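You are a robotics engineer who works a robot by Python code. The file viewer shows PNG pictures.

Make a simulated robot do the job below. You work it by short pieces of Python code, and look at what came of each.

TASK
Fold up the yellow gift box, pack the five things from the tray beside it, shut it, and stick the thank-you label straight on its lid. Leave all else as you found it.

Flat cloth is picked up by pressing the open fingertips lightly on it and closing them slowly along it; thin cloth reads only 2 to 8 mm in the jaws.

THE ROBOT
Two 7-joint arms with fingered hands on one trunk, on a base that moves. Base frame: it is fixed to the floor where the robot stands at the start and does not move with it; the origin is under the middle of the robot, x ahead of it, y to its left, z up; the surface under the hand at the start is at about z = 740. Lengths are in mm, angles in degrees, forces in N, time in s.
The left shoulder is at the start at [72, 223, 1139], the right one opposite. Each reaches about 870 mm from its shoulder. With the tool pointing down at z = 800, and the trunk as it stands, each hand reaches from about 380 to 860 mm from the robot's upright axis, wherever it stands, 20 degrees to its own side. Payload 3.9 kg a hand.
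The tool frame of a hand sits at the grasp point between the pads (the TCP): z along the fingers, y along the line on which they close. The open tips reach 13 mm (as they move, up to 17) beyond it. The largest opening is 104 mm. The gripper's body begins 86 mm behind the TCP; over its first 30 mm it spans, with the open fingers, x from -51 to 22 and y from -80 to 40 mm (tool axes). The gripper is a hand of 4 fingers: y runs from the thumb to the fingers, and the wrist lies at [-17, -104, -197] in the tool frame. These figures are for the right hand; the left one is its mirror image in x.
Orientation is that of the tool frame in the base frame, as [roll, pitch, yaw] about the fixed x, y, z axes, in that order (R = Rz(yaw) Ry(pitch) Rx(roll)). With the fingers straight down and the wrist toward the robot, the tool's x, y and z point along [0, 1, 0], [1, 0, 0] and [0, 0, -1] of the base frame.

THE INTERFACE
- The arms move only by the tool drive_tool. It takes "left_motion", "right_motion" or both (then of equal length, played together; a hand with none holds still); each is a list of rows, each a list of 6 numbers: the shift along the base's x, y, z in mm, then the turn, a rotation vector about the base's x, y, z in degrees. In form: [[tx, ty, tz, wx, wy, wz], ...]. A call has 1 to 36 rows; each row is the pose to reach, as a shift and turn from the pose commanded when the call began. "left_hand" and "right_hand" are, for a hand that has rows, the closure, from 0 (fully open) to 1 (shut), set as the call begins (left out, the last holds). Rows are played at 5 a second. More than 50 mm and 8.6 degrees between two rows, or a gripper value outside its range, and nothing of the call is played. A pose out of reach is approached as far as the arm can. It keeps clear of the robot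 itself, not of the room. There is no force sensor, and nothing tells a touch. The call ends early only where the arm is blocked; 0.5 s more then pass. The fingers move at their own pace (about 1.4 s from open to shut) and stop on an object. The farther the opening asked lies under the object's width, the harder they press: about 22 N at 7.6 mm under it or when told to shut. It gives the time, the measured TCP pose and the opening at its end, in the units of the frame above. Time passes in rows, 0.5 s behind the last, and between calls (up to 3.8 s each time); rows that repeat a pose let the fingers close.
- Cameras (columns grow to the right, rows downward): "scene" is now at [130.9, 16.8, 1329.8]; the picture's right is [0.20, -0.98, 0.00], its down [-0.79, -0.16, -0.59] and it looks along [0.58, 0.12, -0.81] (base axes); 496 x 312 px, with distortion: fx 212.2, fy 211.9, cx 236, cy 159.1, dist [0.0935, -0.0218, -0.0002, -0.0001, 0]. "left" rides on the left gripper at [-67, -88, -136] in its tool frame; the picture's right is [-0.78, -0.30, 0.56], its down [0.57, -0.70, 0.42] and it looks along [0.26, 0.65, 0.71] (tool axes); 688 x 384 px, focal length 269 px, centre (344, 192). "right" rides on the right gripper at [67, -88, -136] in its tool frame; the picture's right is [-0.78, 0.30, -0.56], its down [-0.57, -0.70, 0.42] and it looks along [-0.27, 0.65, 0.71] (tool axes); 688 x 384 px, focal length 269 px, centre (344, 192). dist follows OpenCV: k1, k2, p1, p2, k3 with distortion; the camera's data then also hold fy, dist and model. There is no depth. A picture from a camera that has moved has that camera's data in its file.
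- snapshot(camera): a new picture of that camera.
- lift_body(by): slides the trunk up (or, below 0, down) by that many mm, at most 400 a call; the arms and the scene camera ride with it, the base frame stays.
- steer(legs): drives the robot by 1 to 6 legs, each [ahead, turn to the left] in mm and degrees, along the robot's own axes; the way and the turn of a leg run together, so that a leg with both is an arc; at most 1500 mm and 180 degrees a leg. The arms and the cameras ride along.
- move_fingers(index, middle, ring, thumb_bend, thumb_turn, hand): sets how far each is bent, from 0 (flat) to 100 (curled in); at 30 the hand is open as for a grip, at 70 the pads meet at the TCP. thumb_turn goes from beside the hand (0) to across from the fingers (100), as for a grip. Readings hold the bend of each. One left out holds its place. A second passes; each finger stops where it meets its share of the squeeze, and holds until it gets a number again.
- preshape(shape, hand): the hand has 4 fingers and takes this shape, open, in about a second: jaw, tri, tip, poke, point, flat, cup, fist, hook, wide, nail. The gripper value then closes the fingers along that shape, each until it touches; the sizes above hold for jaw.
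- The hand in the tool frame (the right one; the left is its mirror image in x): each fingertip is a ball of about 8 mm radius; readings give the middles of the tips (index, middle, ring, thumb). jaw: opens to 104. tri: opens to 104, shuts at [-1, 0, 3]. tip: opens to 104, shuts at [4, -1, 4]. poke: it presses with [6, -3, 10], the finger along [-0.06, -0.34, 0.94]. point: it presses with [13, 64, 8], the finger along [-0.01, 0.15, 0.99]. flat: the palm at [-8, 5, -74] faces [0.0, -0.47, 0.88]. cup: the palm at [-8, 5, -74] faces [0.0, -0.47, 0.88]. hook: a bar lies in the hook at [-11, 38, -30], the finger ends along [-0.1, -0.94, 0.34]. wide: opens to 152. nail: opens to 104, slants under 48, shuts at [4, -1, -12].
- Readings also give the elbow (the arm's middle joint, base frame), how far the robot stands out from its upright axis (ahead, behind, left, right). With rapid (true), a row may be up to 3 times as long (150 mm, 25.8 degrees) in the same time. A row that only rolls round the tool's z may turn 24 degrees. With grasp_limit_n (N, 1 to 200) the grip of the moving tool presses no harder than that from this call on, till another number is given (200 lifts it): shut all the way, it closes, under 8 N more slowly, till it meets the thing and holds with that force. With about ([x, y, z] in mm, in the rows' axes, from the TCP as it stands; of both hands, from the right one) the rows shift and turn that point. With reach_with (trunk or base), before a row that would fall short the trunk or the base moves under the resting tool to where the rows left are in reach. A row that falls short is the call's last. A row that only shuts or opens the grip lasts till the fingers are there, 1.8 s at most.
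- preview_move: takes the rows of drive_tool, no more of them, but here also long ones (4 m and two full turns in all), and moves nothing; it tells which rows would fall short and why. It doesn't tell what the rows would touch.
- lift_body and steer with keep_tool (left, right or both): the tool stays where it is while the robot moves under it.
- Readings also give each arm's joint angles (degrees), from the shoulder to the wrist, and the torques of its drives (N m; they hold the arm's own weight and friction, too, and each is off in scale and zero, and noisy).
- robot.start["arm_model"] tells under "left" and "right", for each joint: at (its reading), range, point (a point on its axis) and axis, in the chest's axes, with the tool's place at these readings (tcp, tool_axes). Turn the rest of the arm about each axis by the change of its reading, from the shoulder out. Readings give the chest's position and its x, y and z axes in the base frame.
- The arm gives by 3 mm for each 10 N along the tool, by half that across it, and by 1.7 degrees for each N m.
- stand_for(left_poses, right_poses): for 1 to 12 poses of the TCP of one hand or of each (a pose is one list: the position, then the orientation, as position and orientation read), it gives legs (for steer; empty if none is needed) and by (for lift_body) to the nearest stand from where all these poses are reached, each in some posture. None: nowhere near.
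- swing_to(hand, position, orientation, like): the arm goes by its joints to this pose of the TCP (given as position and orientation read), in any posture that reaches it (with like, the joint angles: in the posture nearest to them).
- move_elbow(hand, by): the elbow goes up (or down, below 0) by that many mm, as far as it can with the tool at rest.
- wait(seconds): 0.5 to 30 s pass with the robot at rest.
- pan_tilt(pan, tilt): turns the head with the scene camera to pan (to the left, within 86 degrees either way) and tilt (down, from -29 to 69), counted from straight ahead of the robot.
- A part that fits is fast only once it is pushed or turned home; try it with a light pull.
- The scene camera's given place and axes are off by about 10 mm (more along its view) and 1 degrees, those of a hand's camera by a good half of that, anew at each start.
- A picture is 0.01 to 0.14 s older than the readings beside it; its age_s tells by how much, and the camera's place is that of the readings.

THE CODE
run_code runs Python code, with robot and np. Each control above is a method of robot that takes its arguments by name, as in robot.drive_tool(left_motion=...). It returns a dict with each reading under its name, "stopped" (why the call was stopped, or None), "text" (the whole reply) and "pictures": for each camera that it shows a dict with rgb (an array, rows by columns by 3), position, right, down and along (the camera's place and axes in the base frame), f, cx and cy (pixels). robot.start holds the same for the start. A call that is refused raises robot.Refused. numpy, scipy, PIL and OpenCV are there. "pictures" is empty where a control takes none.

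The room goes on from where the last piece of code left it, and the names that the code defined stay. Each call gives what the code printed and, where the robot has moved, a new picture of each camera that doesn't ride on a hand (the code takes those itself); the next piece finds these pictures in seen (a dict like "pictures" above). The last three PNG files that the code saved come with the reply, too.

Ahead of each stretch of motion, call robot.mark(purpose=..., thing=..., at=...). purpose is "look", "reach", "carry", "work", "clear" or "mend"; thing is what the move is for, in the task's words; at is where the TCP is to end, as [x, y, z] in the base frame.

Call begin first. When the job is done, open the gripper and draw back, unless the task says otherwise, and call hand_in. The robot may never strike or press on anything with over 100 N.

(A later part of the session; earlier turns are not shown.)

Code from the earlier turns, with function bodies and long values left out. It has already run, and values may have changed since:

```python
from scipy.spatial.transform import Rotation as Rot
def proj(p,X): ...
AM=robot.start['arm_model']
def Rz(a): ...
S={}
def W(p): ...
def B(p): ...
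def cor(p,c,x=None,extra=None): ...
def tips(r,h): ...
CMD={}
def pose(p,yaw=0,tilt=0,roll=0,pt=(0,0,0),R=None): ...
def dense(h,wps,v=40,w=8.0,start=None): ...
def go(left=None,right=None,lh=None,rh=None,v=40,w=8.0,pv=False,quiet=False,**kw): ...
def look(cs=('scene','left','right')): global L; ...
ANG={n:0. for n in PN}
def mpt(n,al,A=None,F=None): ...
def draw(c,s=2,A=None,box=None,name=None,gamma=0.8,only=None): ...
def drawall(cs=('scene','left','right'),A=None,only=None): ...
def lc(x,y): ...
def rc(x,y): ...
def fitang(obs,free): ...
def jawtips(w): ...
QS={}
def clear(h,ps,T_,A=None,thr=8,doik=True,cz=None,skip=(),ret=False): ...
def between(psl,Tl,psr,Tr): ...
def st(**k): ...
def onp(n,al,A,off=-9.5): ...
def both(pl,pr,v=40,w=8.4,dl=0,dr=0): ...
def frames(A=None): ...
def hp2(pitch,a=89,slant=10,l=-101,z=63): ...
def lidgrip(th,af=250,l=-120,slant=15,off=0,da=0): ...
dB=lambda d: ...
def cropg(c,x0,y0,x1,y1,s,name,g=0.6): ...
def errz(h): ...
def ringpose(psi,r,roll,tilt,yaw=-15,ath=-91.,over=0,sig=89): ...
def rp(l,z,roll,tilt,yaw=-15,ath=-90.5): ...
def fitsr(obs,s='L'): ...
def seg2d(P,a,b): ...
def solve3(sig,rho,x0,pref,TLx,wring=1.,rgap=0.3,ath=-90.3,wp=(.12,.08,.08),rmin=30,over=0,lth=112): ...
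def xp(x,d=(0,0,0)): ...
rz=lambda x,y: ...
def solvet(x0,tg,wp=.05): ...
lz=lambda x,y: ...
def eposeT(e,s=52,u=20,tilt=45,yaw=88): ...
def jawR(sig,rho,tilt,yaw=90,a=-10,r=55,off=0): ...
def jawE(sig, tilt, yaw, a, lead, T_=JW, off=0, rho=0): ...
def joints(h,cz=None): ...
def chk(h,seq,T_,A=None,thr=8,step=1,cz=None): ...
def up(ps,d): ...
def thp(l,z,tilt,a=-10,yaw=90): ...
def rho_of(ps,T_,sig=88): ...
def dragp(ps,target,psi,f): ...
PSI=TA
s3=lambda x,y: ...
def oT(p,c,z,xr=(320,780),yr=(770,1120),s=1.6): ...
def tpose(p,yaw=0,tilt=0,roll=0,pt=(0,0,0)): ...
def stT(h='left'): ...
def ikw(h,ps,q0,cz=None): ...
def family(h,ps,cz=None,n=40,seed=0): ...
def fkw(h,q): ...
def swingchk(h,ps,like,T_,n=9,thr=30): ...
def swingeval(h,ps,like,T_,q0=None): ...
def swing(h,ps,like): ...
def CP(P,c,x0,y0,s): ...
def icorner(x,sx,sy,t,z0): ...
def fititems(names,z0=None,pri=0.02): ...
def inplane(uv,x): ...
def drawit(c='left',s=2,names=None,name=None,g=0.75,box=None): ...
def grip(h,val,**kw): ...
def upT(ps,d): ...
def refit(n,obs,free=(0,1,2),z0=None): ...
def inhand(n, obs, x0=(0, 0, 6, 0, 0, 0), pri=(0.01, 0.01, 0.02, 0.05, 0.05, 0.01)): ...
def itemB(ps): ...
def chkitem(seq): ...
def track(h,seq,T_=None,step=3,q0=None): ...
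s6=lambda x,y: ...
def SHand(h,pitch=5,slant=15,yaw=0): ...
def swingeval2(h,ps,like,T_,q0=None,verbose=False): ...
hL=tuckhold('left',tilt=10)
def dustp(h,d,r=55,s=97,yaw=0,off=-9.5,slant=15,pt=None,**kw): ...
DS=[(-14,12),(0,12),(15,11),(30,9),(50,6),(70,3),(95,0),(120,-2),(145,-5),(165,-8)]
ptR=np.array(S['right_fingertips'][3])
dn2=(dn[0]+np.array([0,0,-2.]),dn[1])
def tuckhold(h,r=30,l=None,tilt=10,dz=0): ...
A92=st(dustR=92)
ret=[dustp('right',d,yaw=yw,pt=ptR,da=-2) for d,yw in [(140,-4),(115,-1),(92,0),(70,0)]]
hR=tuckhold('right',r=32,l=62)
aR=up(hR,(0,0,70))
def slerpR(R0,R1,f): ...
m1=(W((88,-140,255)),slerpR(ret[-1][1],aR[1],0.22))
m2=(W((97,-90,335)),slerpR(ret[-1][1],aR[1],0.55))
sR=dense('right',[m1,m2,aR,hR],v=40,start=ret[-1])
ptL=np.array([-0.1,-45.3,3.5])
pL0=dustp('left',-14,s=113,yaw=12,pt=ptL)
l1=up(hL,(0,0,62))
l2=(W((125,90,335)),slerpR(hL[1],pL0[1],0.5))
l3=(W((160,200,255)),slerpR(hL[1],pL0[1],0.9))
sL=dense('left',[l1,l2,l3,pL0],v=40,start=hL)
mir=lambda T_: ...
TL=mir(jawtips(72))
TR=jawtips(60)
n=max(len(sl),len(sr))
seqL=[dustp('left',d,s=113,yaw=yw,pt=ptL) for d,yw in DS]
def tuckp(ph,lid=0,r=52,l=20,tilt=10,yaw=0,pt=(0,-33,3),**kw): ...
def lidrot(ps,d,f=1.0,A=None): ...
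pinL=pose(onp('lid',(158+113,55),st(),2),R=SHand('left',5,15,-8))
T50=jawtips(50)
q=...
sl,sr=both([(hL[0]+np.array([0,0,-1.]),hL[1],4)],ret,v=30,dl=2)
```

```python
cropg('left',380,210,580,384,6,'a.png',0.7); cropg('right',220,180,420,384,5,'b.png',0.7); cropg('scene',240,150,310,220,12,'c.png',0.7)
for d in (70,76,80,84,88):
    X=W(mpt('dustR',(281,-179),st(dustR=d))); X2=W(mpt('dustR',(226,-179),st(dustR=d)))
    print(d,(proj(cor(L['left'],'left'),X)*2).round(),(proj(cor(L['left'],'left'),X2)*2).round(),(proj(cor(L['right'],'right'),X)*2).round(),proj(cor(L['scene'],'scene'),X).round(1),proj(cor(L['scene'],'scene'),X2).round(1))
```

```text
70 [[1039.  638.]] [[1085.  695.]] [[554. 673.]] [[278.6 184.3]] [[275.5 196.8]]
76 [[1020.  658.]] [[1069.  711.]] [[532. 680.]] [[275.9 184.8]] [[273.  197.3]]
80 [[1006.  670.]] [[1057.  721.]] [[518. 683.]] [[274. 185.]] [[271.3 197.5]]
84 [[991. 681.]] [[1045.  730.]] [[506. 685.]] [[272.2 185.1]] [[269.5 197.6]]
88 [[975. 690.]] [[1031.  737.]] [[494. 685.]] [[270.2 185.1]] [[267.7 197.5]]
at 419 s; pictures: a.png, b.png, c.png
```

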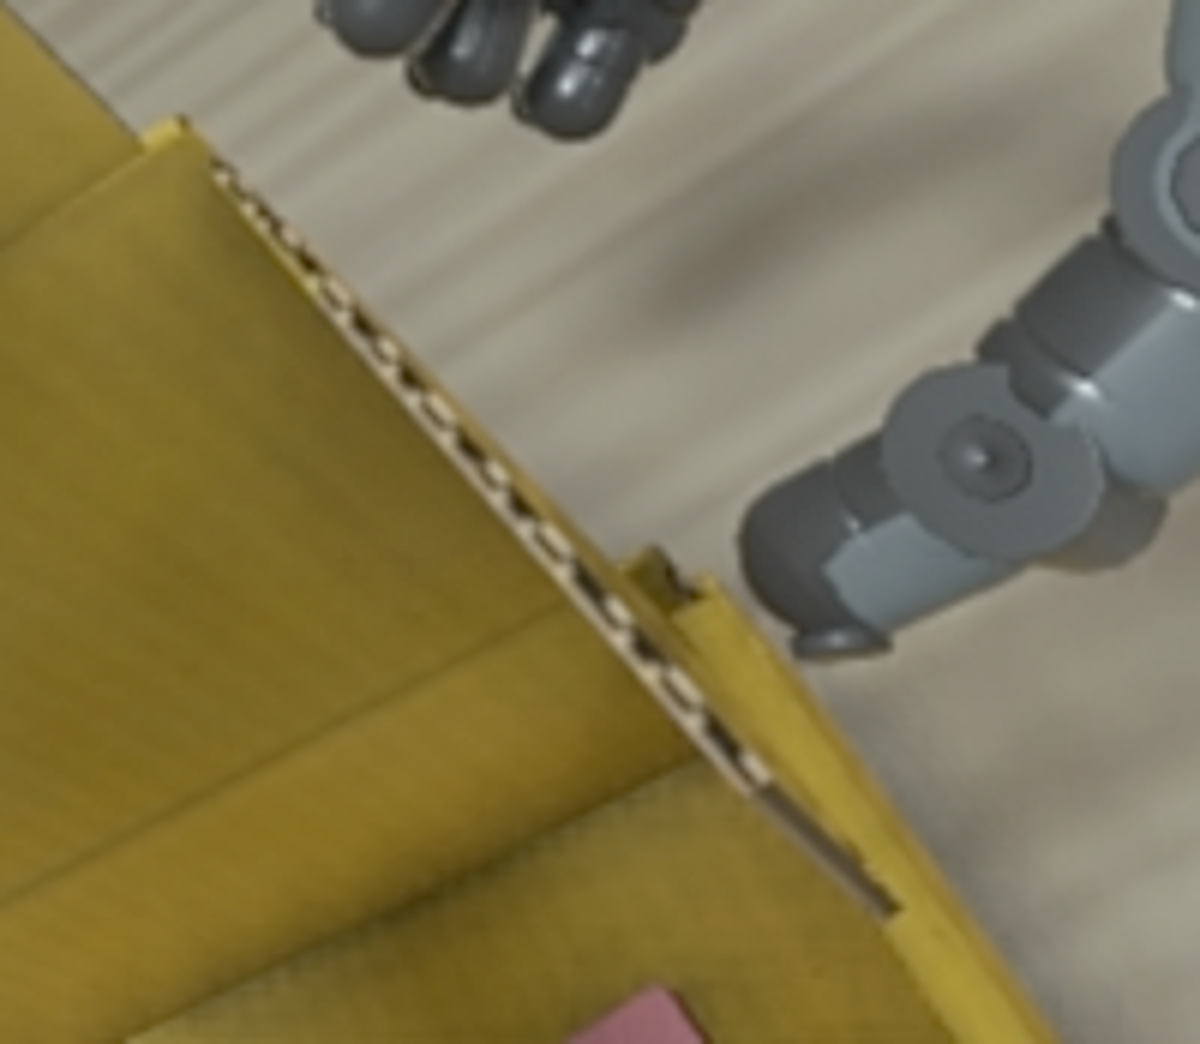

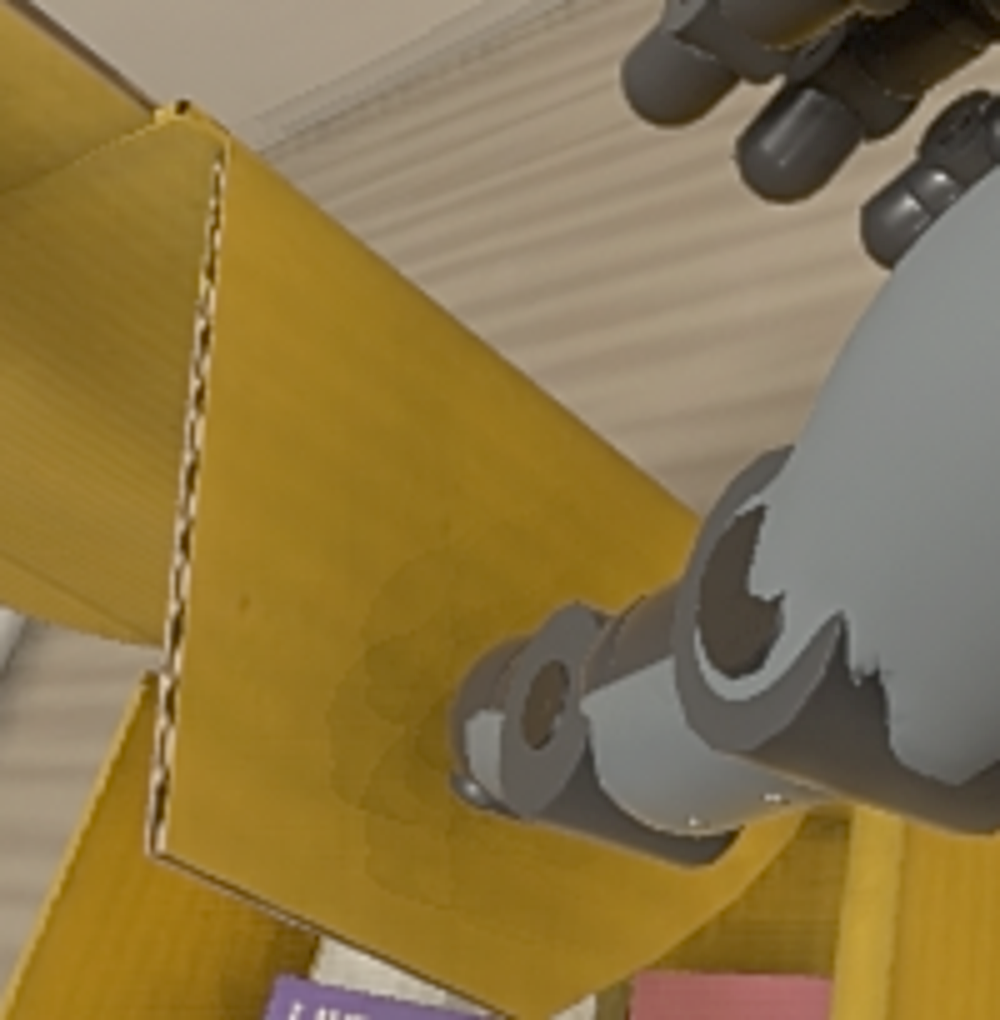

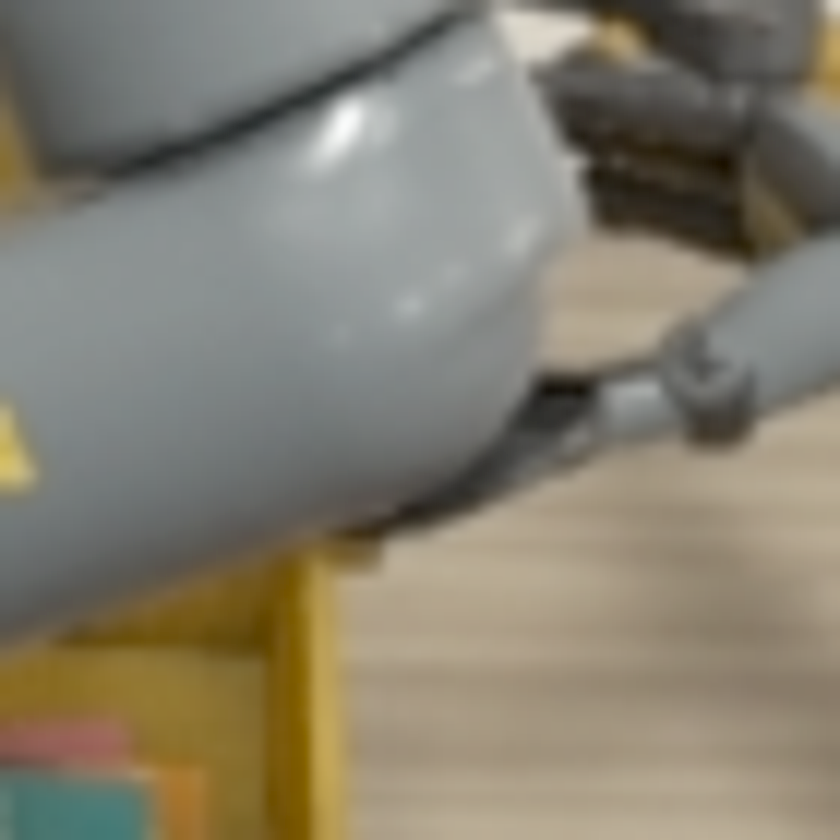

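```python
ANG['dustR']=80.
flat=[dustp('right',d,yaw=yw,pt=ptR,da=-2) for d,yw in [(95,0),(120,-2),(145,-5),(164,-7),(174,-8),(179,-8)]]
print([clear('right',ps,S['right_fingertips'],st(dustR=179,da=-2),thr=5,doik=False) for ps in flat[-1:]])
robot.mark(purpose='work',thing='right dust flap of the gift box',at=flat[-1][0].tolist())
sl,sr=both([(dn2[0],dn2[1],4)],flat,v=30)
go(left=sl,right=sr,v=50,w=8.55)
look(['scene','left','right']); drawall(A=st(dustR=179,da=-2),cs=('left','right'))
```

```text
['lid+thumbB:-4 lid+thumbT:1 dustR-thumbB:-4 dustR-thumbT:0']
t 420.4 rows 6 chest z 1218.0
 left B=[ 98.8 -69.7 263.3] err=[-1.5 -0.9  5.6] rot=[-0.1 -0.5 -0.2] w=0.0 wide bend=[71.0, 71.0, 71.0, 67.0, 100.0]
   q=[38.9, 14.1, -53.8, 113.0, -0.3, -96.0, 60.3] tq=[8.5, 0.81, 3.93, 3.74, 0.09, -0.39, -0.13]
   tipsB=[[102.5, -76.7, 261.4], [102.9, -58.7, 261.1], [103.3, -39.5, 264.2], [89.8, -69.2, 260.0]]
 right B=[124.7 -64.4 175.7] err=[-1.8 -0.6 -0.3] rot=[0.2 0.  0.3] w=74.6 jaw bend=[42.0, 42.0, 42.0, 41.0, 99.0]
   q=[-5.7, 21.0, -19.2, 115.2, 47.6, -30.8, 55.3] tq=[9.46, 0.59, 2.6, 7.34, -0.53, 1.32, -0.2]
   tipsB=[[170.3, -63.9, 180.9], [168.5, -69.0, 160.1], [163.8, -78.6, 140.7], [78.1, -55.3, 178.2]]
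at 420 s; pictures: scene, scene.png, left.png, right.png
```

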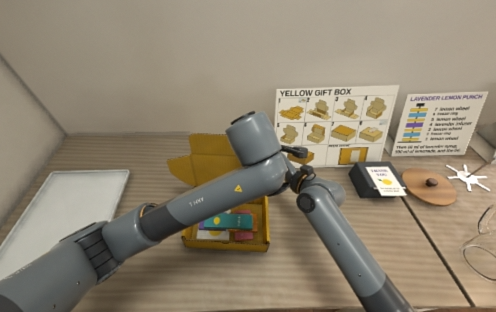

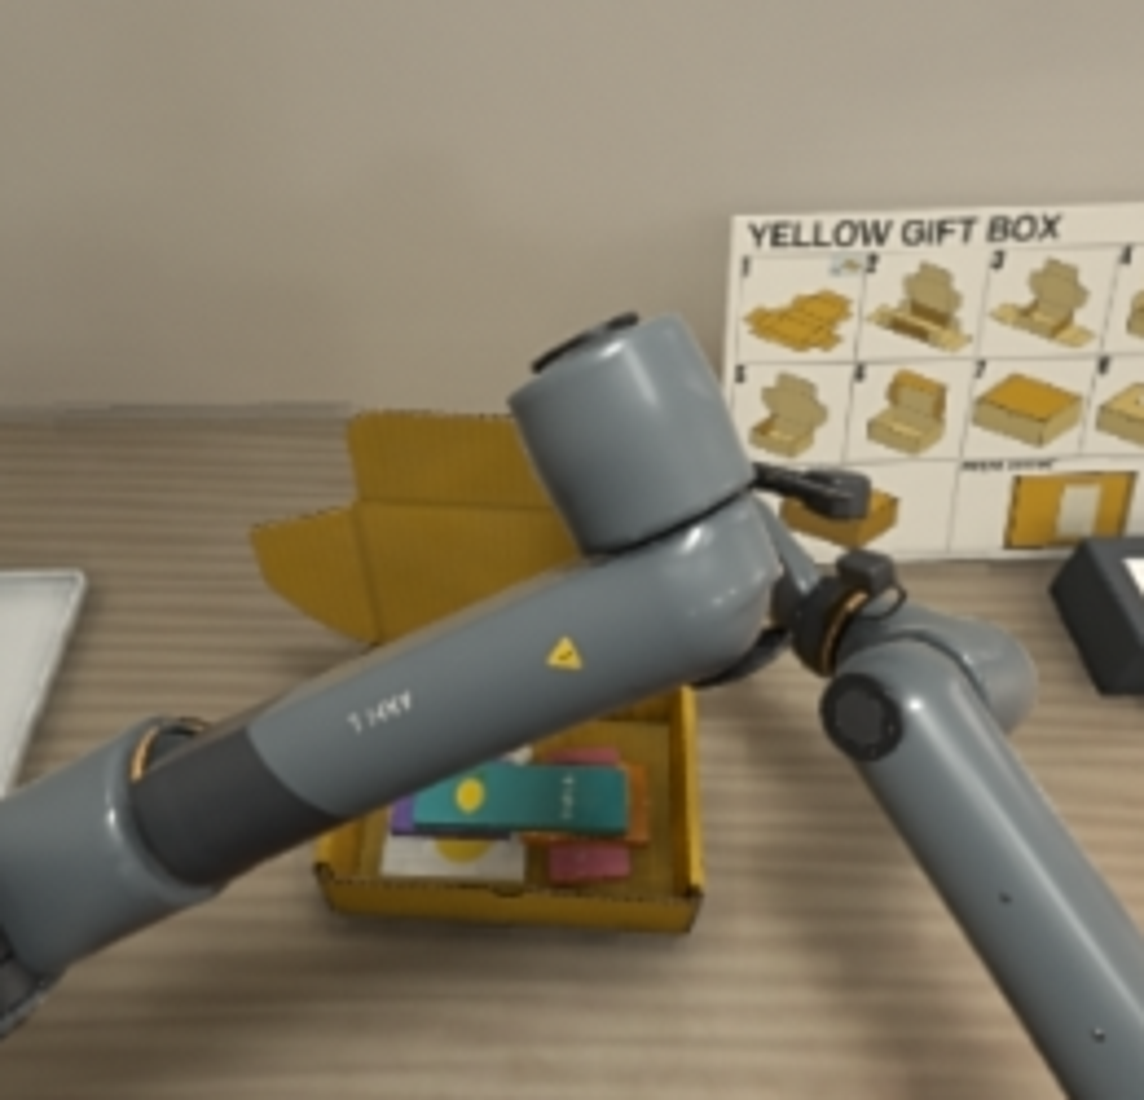

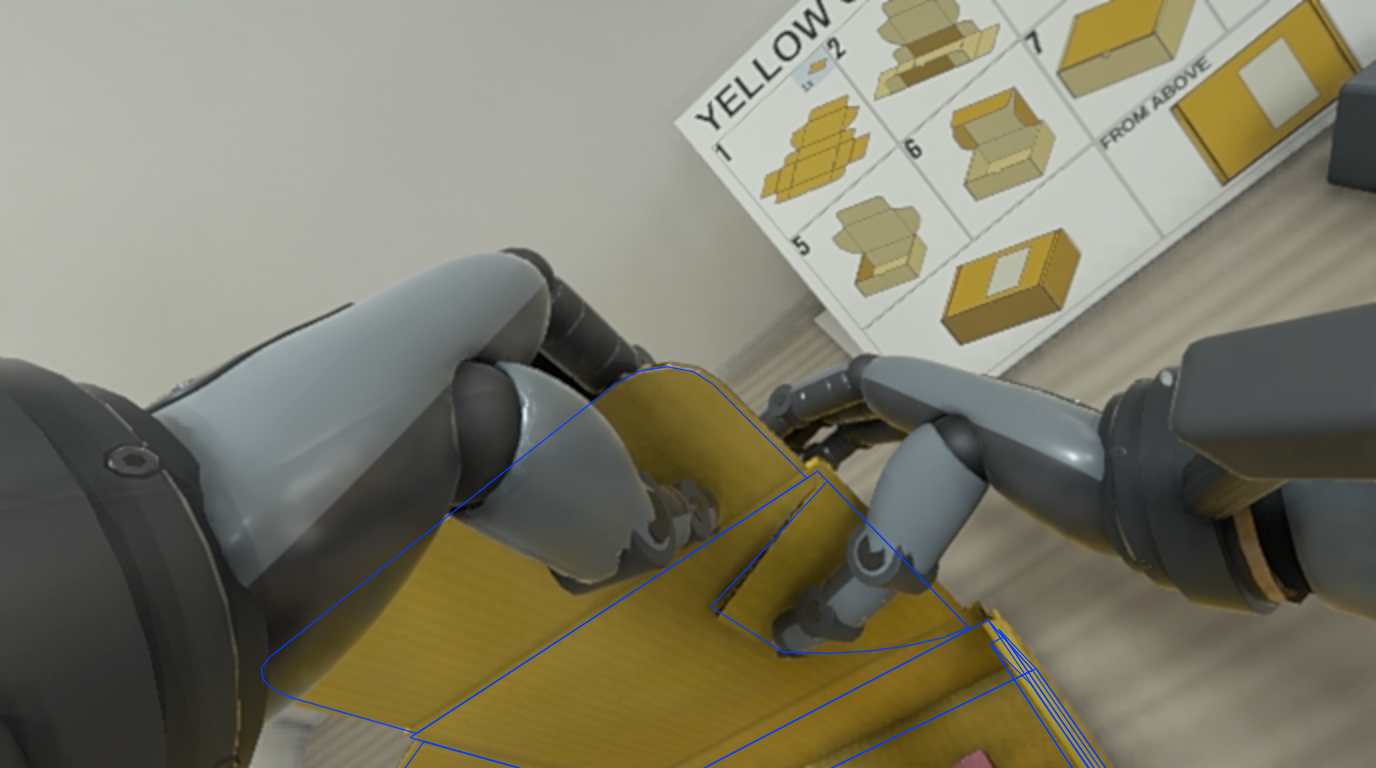

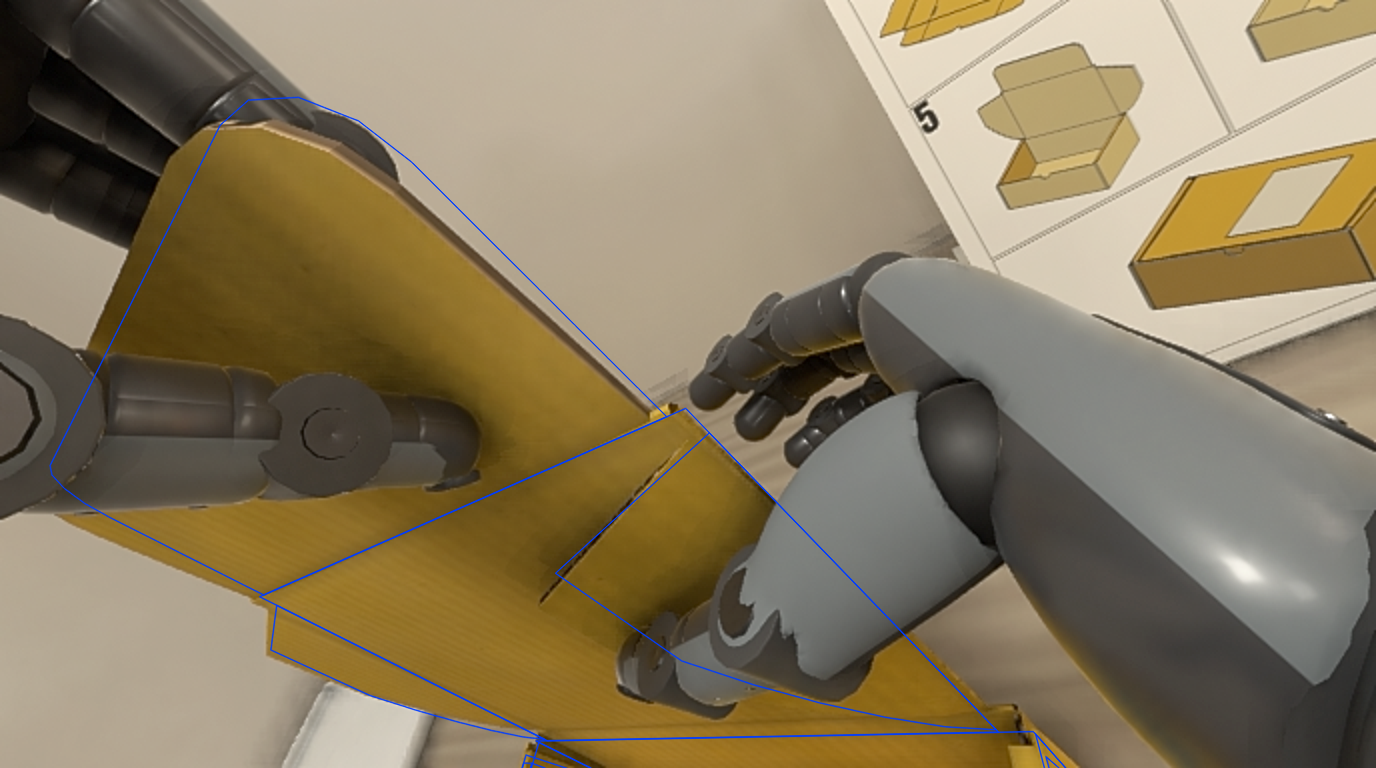

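```python
f2=up(flat[-1],(4,0,0))
go(right=[(f2[0],f2[1],0.8)],quiet=True)
print(errz('right').round(1),S['right_width'],S['right_joint torques'],B(tips(S,'right'))[3].round(1))
look(['left','right']); draw('left',2,st(dustR=179),name='l0.png')
robot.mark(purpose='clear',thing='right dust flap of the gift box',at=ret[-1][0].tolist())
ret2=[dustp('right',d,yaw=yw,pt=ptR,da=-2) for d,yw in [(162,-7),(140,-4),(115,-1),(92,0),(70,0)]]
sl,sr=both([(hL[0]+np.array([0,0,-1.]),hL[1],4)],ret2,v=30,dl=3)
go(left=sl,right=sr,v=50,w=8.55)
look(['scene','left','right']); draw('left',2,st(dustR=86)); cropg('left',380,210,580,384,6,'a.png',0.7)
```

```text
[-1.5  0.4  0.2] 74.0 [10.76, 0.41, 3.76, 7.05, -0.82, 1.87, -0.13] [ 82.2 -55.2 180.3]
t 423.4 rows 5 chest z 1218.4
 left B=[ 99.8 -70.1 263.4] err=[-0.9 -1.4 -1.3] rot=[ 0.   0.1 -0.2] w=0.0 wide bend=[71.0, 71.0, 71.0, 68.0, 100.0]
   q=[39.1, 13.8, -53.5, 113.0, 0.1, -96.5, 60.1] tq=[13.54, -1.36, 7.01, 6.21, -1.4, 0.46, -0.03]
   tipsB=[[103.5, -77.1, 261.4], [103.5, -59.2, 260.7], [103.5, -39.7, 264.5], [90.1, -69.9, 259.4]]
 right B=[  91.1 -140.6  179.2] err=[ 1.9  0.  -0.1] rot=[ 0.  -0.2 -0.2] w=75.8 jaw bend=[42.0, 42.0, 42.0, 41.0, 99.0]
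   q=[-10.6, 40.5, -11.4, 119.3, 84.3, -31.0, 35.4] tq=[7.81, 4.11, 4.78, 6.2, -0.06, 0.78, -0.27]
   tipsB=[[136.2, -134.2, 184.6], [135.1, -139.6, 163.7], [131.9, -149.8, 144.4], [47.6, -137.2, 182.1]]
at 423 s; pictures: scene, right.png, left.png, a.png
```

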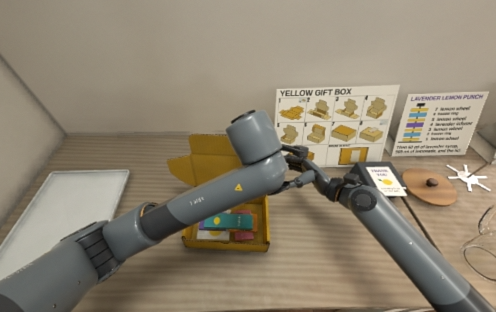

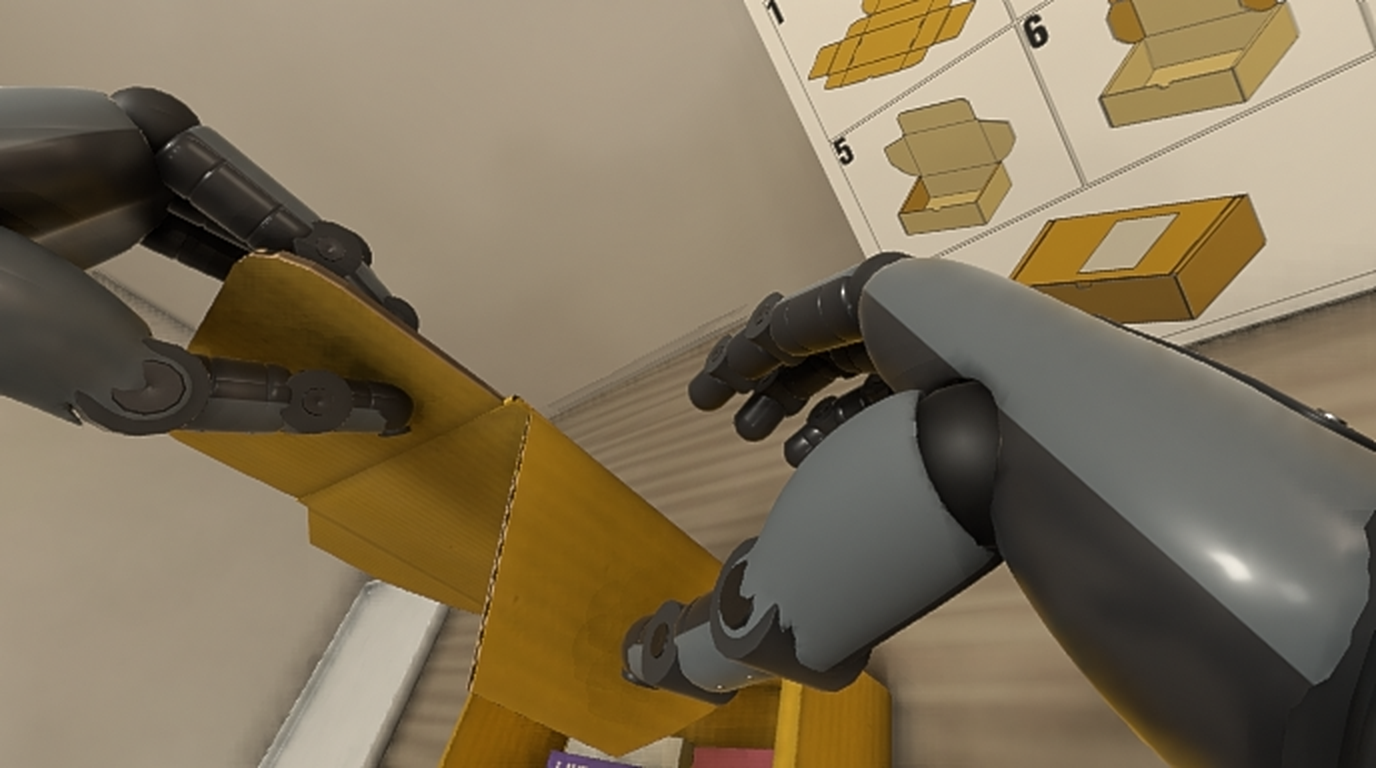

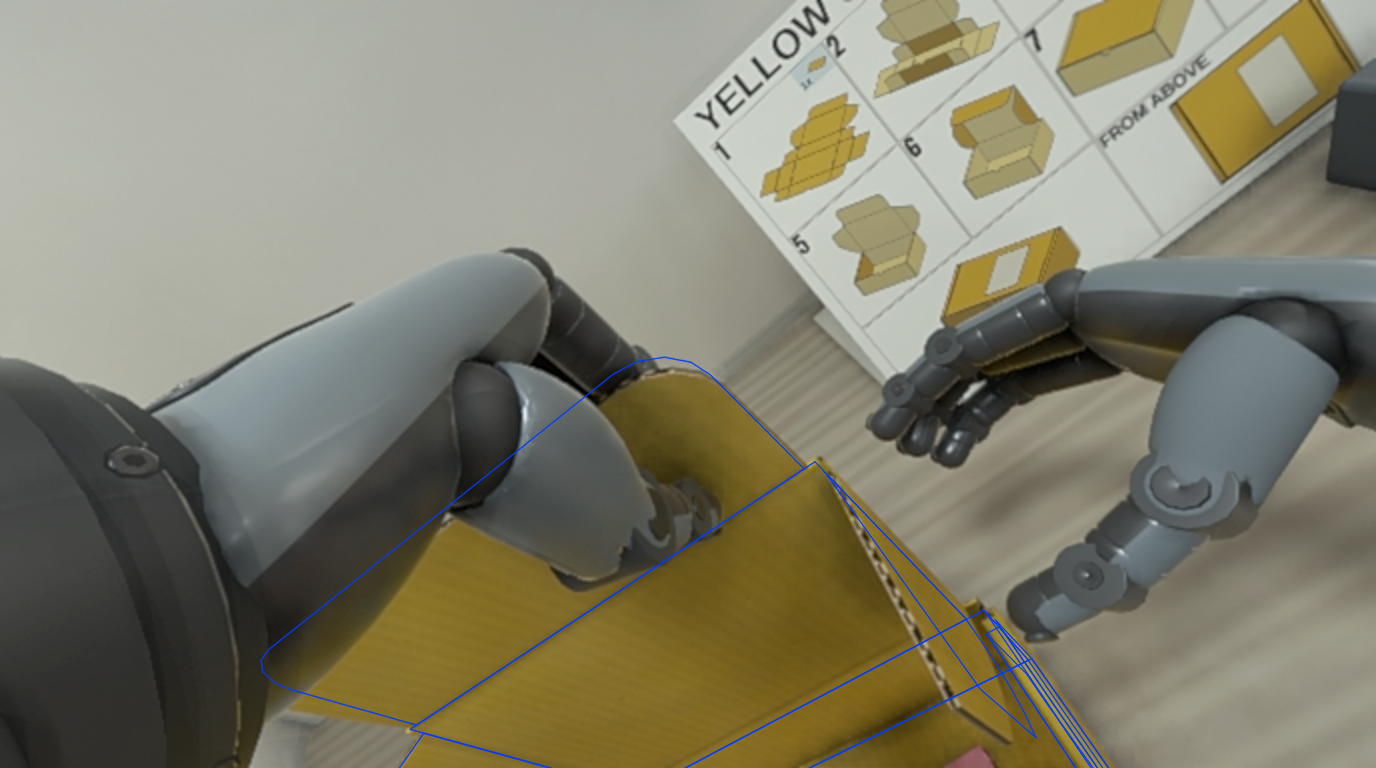

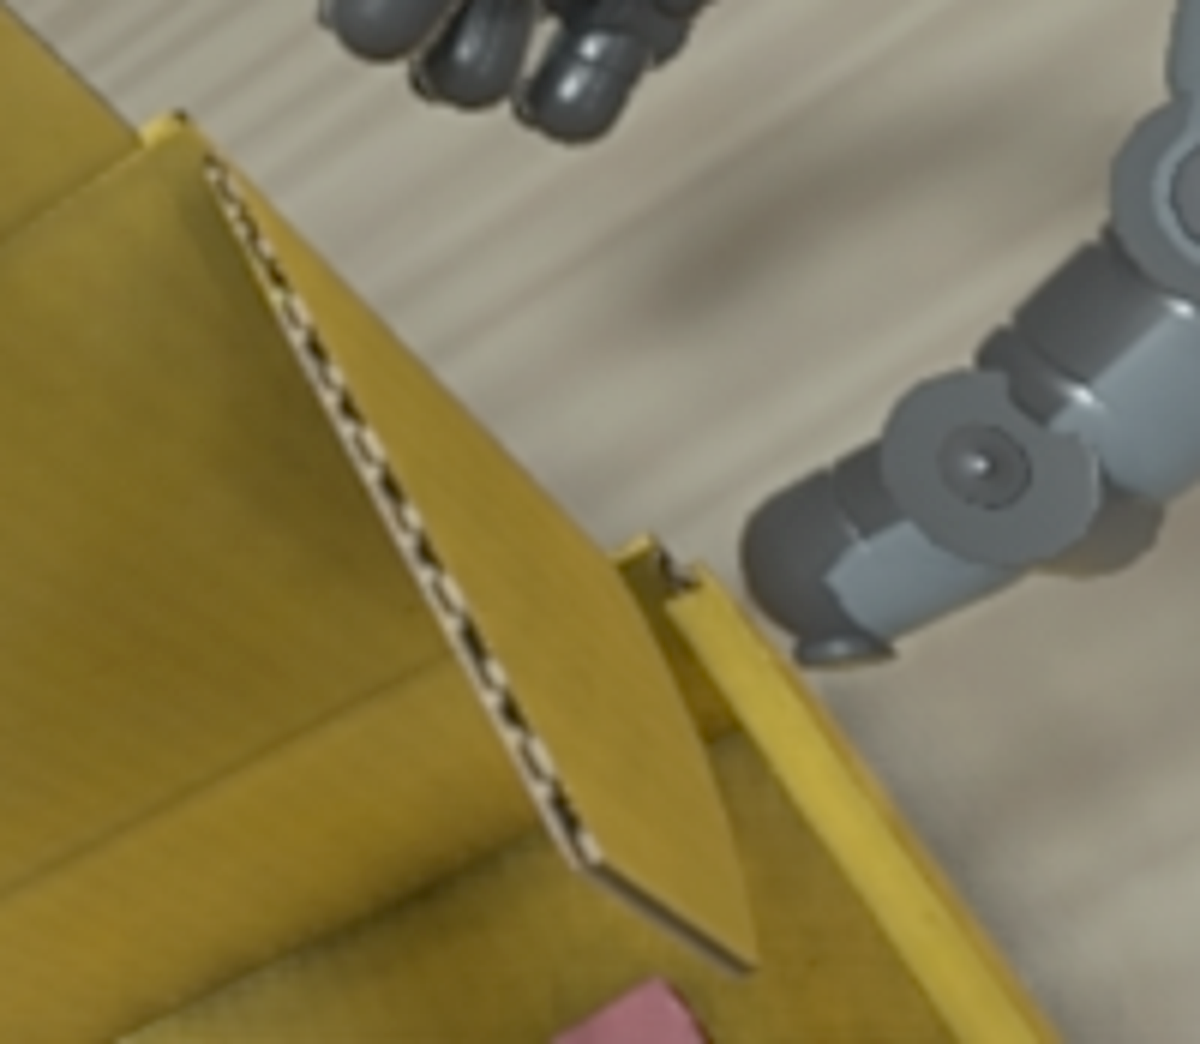

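```python
obs=[(lc(955,708),'dustR',(281,-179)),(lc(1010,743),'dustR',(226,-179)),(rc(472,690),'dustR',(281,-179)),(rc(620,756),'dustR',(226,-179)),
 (lc(819,460),'lid',(312,-108.5)),(lc(407,732),'lid',(312,108.5)),(rc(514,400),'lid',(312,-108.5)),(rc(298,497),'lid',(312,108.5)),(rc(310,543),'dustL',(281,179)),
 (rc(258,253),'tuck',(381.1,-98.1)),(lc(668,368),'tuck',(381.1,-98.1)),(lc(976,601),'back',(158,-118))]
A0=dict(ANG)
fitang(obs,['dustR','lid','tuck','back','da','dl','dpsi'])
drawall()
```

```text
{'dustR': 94.5, 'lid': -2.5, 'tuck': 5.5, 'back': 90.0, 'da': 10.0, 'dl': -0.7, 'dpsi': 0.3} res px [-1.1  1.6 -1.2  2.3  3.6 -0.2  2.3  0.2 -1.   2.5  0.1  2.7  5.2  0.8
  2.5  1.6  2.4 -1.5  9.9  3.7  1.5  6.2  1.4  0.4]
at 423 s; pictures: scene.png, left.png, right.png
```

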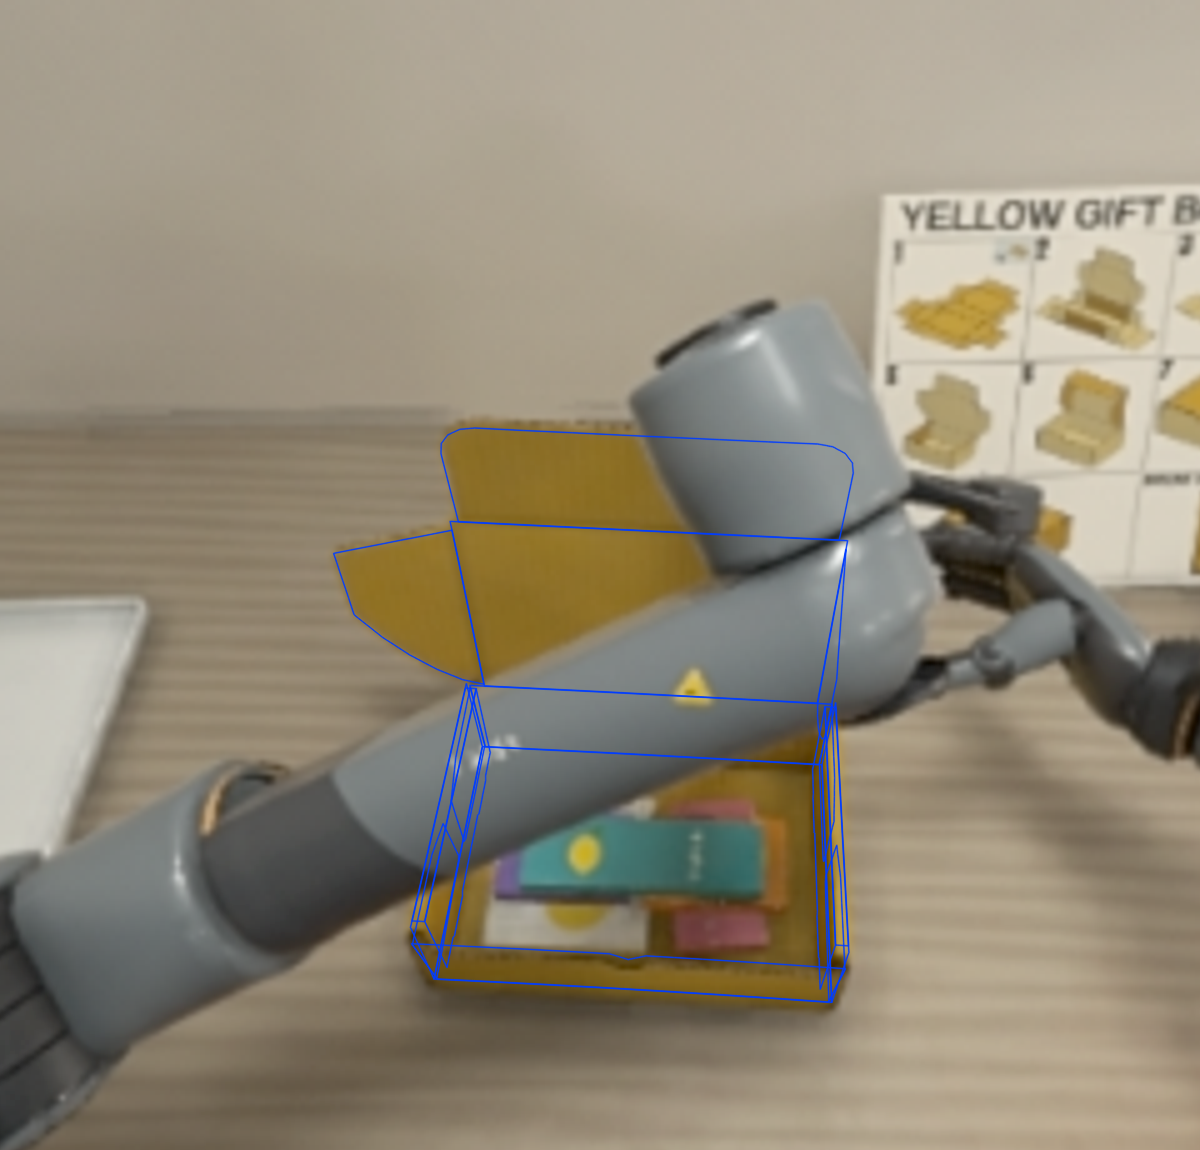

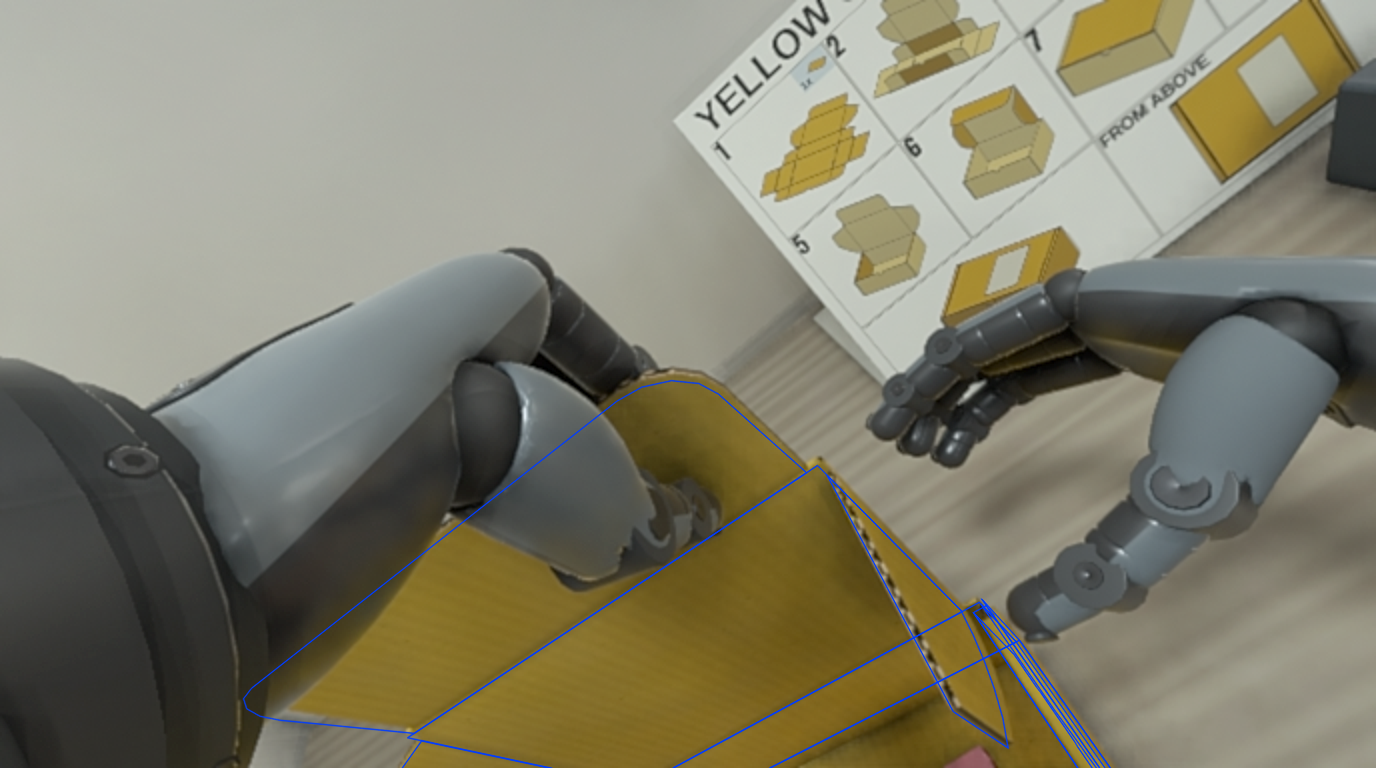

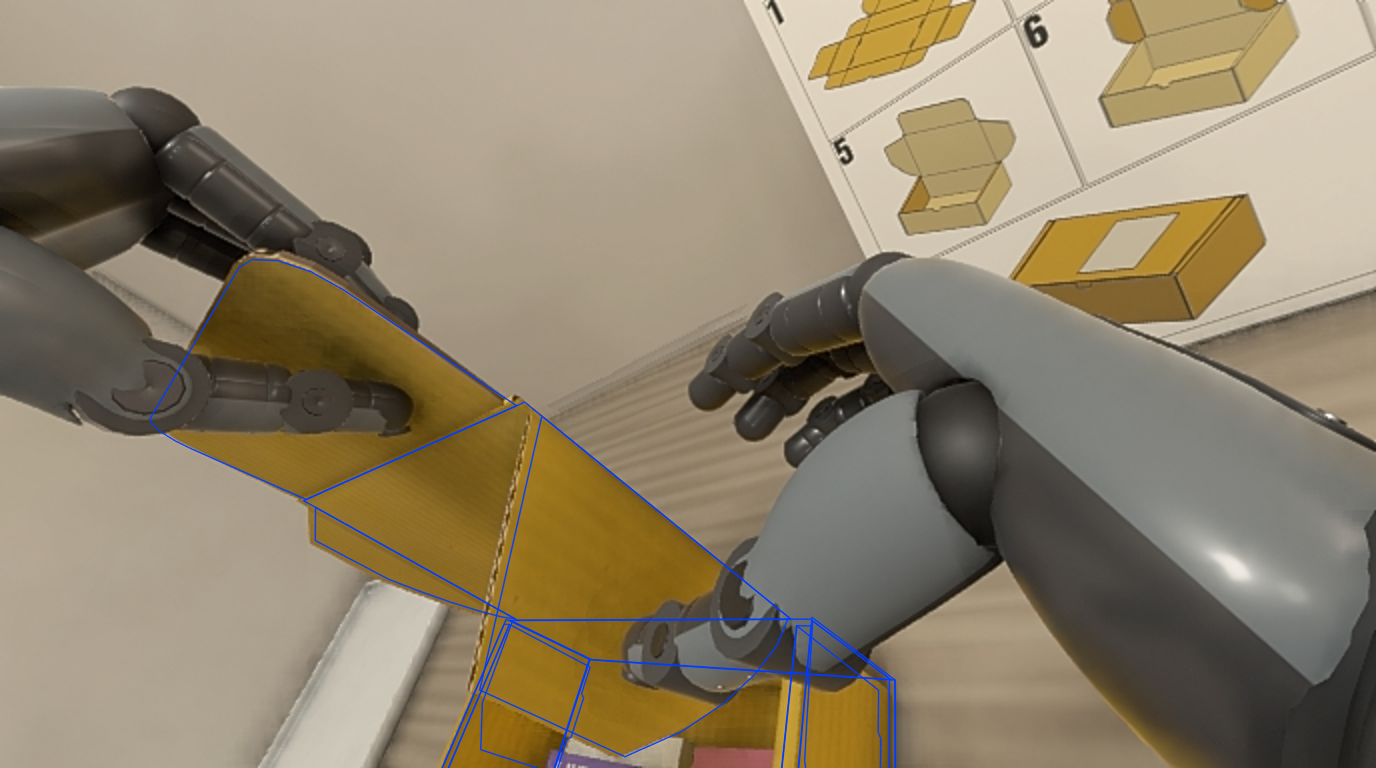

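```python
ANG.update(A0); ANG.update(dustR=94.5,tuck=2.,lid=1.,da=2.)
hR=pose(onp('tuck',(312+28,58),ANG,0),0,8); aR=up(hR,(0,0,74)); print(B(hR[0]).round(1))
m1=(W((90,-142,250)),slerpR(CMD['right'][1],aR[1],0.22)); m2=(W((97,-92,338)),slerpR(CMD['right'][1],aR[1],0.55))
pL0=dustp('left',-14,s=113,yaw=12,pt=ptL)
l1=up(CMD['left'],(0,0,62)); l2=(W((125,90,337)),slerpR(hL[1],pL0[1],0.5)); l3=(W((163,195,262)),slerpR(hL[1],pL0[1],0.9))
sl,sr=both([up(CMD['left'],(0,0,0.1)),up(CMD['left'],(0,0,0.2)),up(CMD['left'],(0,0,4)),l1,l2,l3,pL0],[m1,m2,aR,up(hR,(0,0,20))],v=40,dr=2)
for i in range(len(sl)): print(i,B(sl[i][0]).round(),B(sr[i][0]).round(),between(sl[i],TL,sr[i],jawtips(72)),'|',clear('left',sl[i],TL,thr=8,doik=False),'|',clear('right',sr[i],jawtips(72 if i<5 else 50),thr=8,doik=False))
go(left=sl,right=sr,v=50,w=8.55,pv=True)
```

```text
[ 99.7  58.5 263.9]
0 [101. -69. 265.] [  89. -141.  179.] hands ringT/indexT:78 |  | 
1 [101. -69. 265.] [  89. -141.  179.] hands ringT/indexT:78 |  | 
2 [101. -69. 269.] [  90. -141.  215.] hands ringT/indexT:49 |  | 
3 [101. -69. 298.] [  90. -142.  250.] hands ringT/indexT:44 |  | 
4 [101. -69. 327.] [  92. -125.  279.] hands cam/cam:17 |  | 
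5 [106. -37. 329.] [  95. -109.  309.] hands cam/cam:22 |  | 
6 [110.  -5. 331.] [ 97. -92. 338.] hands ringT/indexT:30 |  | 
7 [115.  27. 333.] [ 98. -62. 338.] hands ringT/indexT:33 |  | 
8 [120.  58. 335.] [ 98. -32. 338.] hands ringT/indexT:38 |  | 
9 [125.  90. 337.] [ 99.  -2. 338.] hands ringT/indexT:42 |  | 
10 [134. 116. 318.] [ 99.  28. 338.] hands ringT/indexT:44 |  | 
11 [144. 143. 300.] [100.  58. 338.] hands ringT/indexT:50 |  | 
12 [154. 169. 281.] [100.  58. 311.] hands ringT/indexT:76 |  | 
13 [163. 195. 262.] [100.  58. 284.] hands ringT/indexM:104 |  | 
14 [163. 182. 238.] [100.  58. 284.] hands ringT/indexT:98 |  | 
15 [163. 168. 214.] [100.  58. 284.] hands ringT/indexT:95 |  | 
16 [164. 155. 190.] [100.  58. 284.] hands ringT/indexT:99 |  | 
17 rows: every row is in reach
left fingertips at the last pose, as now bent (base frame): [[765.0, 446.0, 935.0], [766.0, 450.0, 917.0], [768.0, 458.0, 900.0], [753.0, 455.0, 929.0]]
right fingertips at the last pose, as now bent (base frame): [[723.0, 374.0, 1025.0], [719.0, 352.0, 1025.0], [712.0, 331.0, 1029.0], [636.0, 385.0, 1014.0]]
at 423 s; pictures: scene
```

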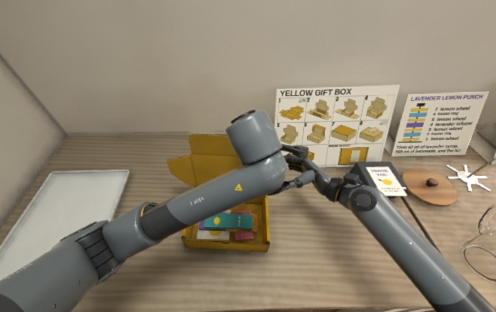

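```python
sl,sr=both([up(CMD['left'],(0,0,0.1)),up(CMD['left'],(0,0,0.2)),up(CMD['left'],(0,0,4)),l1,l2,l3,pL0],[m1,m2,aR,hR],v=40,dr=4)
print([between(sl[i],TL,sr[i],jawtips(60)) for i in range(3,12)])
robot.mark(purpose='reach',thing='left dust flap and tuck of the gift box',at=pL0[0].tolist())
go(left=sl,right=sr,v=50,w=8.55,lh=0.53,rh=0.55)
look(['scene','left','right']); drawall()
```

```text
['hands ringT/indexT:110', 'hands ringT/indexM:102', 'hands ringT/indexT:91', 'hands ringT/indexT:85', 'hands ringT/indexT:88', 'hands ringT/indexT:98', 'hands ringT/indexT:102', 'hands ringT/indexT:102', 'hands ringT/indexT:105']
t 429.4 rows 17 chest z 1219.3
 left B=[162.6 155.5 188.8] err=[-0.9  0.7 -1. ] rot=[0.1 0.1 0.1] w=71.3 wide bend=[42.0, 43.0, 43.0, 43.0, 99.0]
   q=[25.0, 14.4, 13.0, 76.3, 82.0, -83.4, 10.7] tq=[15.13, 7.08, 2.5, 8.6, 1.0, 0.2, -0.15]
   tipsB=[[203.9, 139.8, 194.0], [203.5, 145.8, 173.9], [203.2, 154.7, 152.9], [118.0, 161.6, 192.3]]
 right B=[103.3  58.8 263.4] err=[ 3.6  0.3 -0.5] rot=[ 0.   0.1 -0.2] w=47.3 jaw bend=[52.0, 52.0, 52.0, 53.0, 100.0]
   q=[58.4, 25.8, -66.2, 111.8, 19.2, -101.1, 87.9] tq=[15.74, 0.02, 7.12, 3.01, -1.48, 0.21, -0.11]
   tipsB=[[134.8, 69.3, 263.5], [134.3, 47.7, 263.8], [135.6, 27.0, 268.5], [71.1, 59.3, 255.8]]
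at 429 s; pictures: scene, scene.png, left.png, right.png
```

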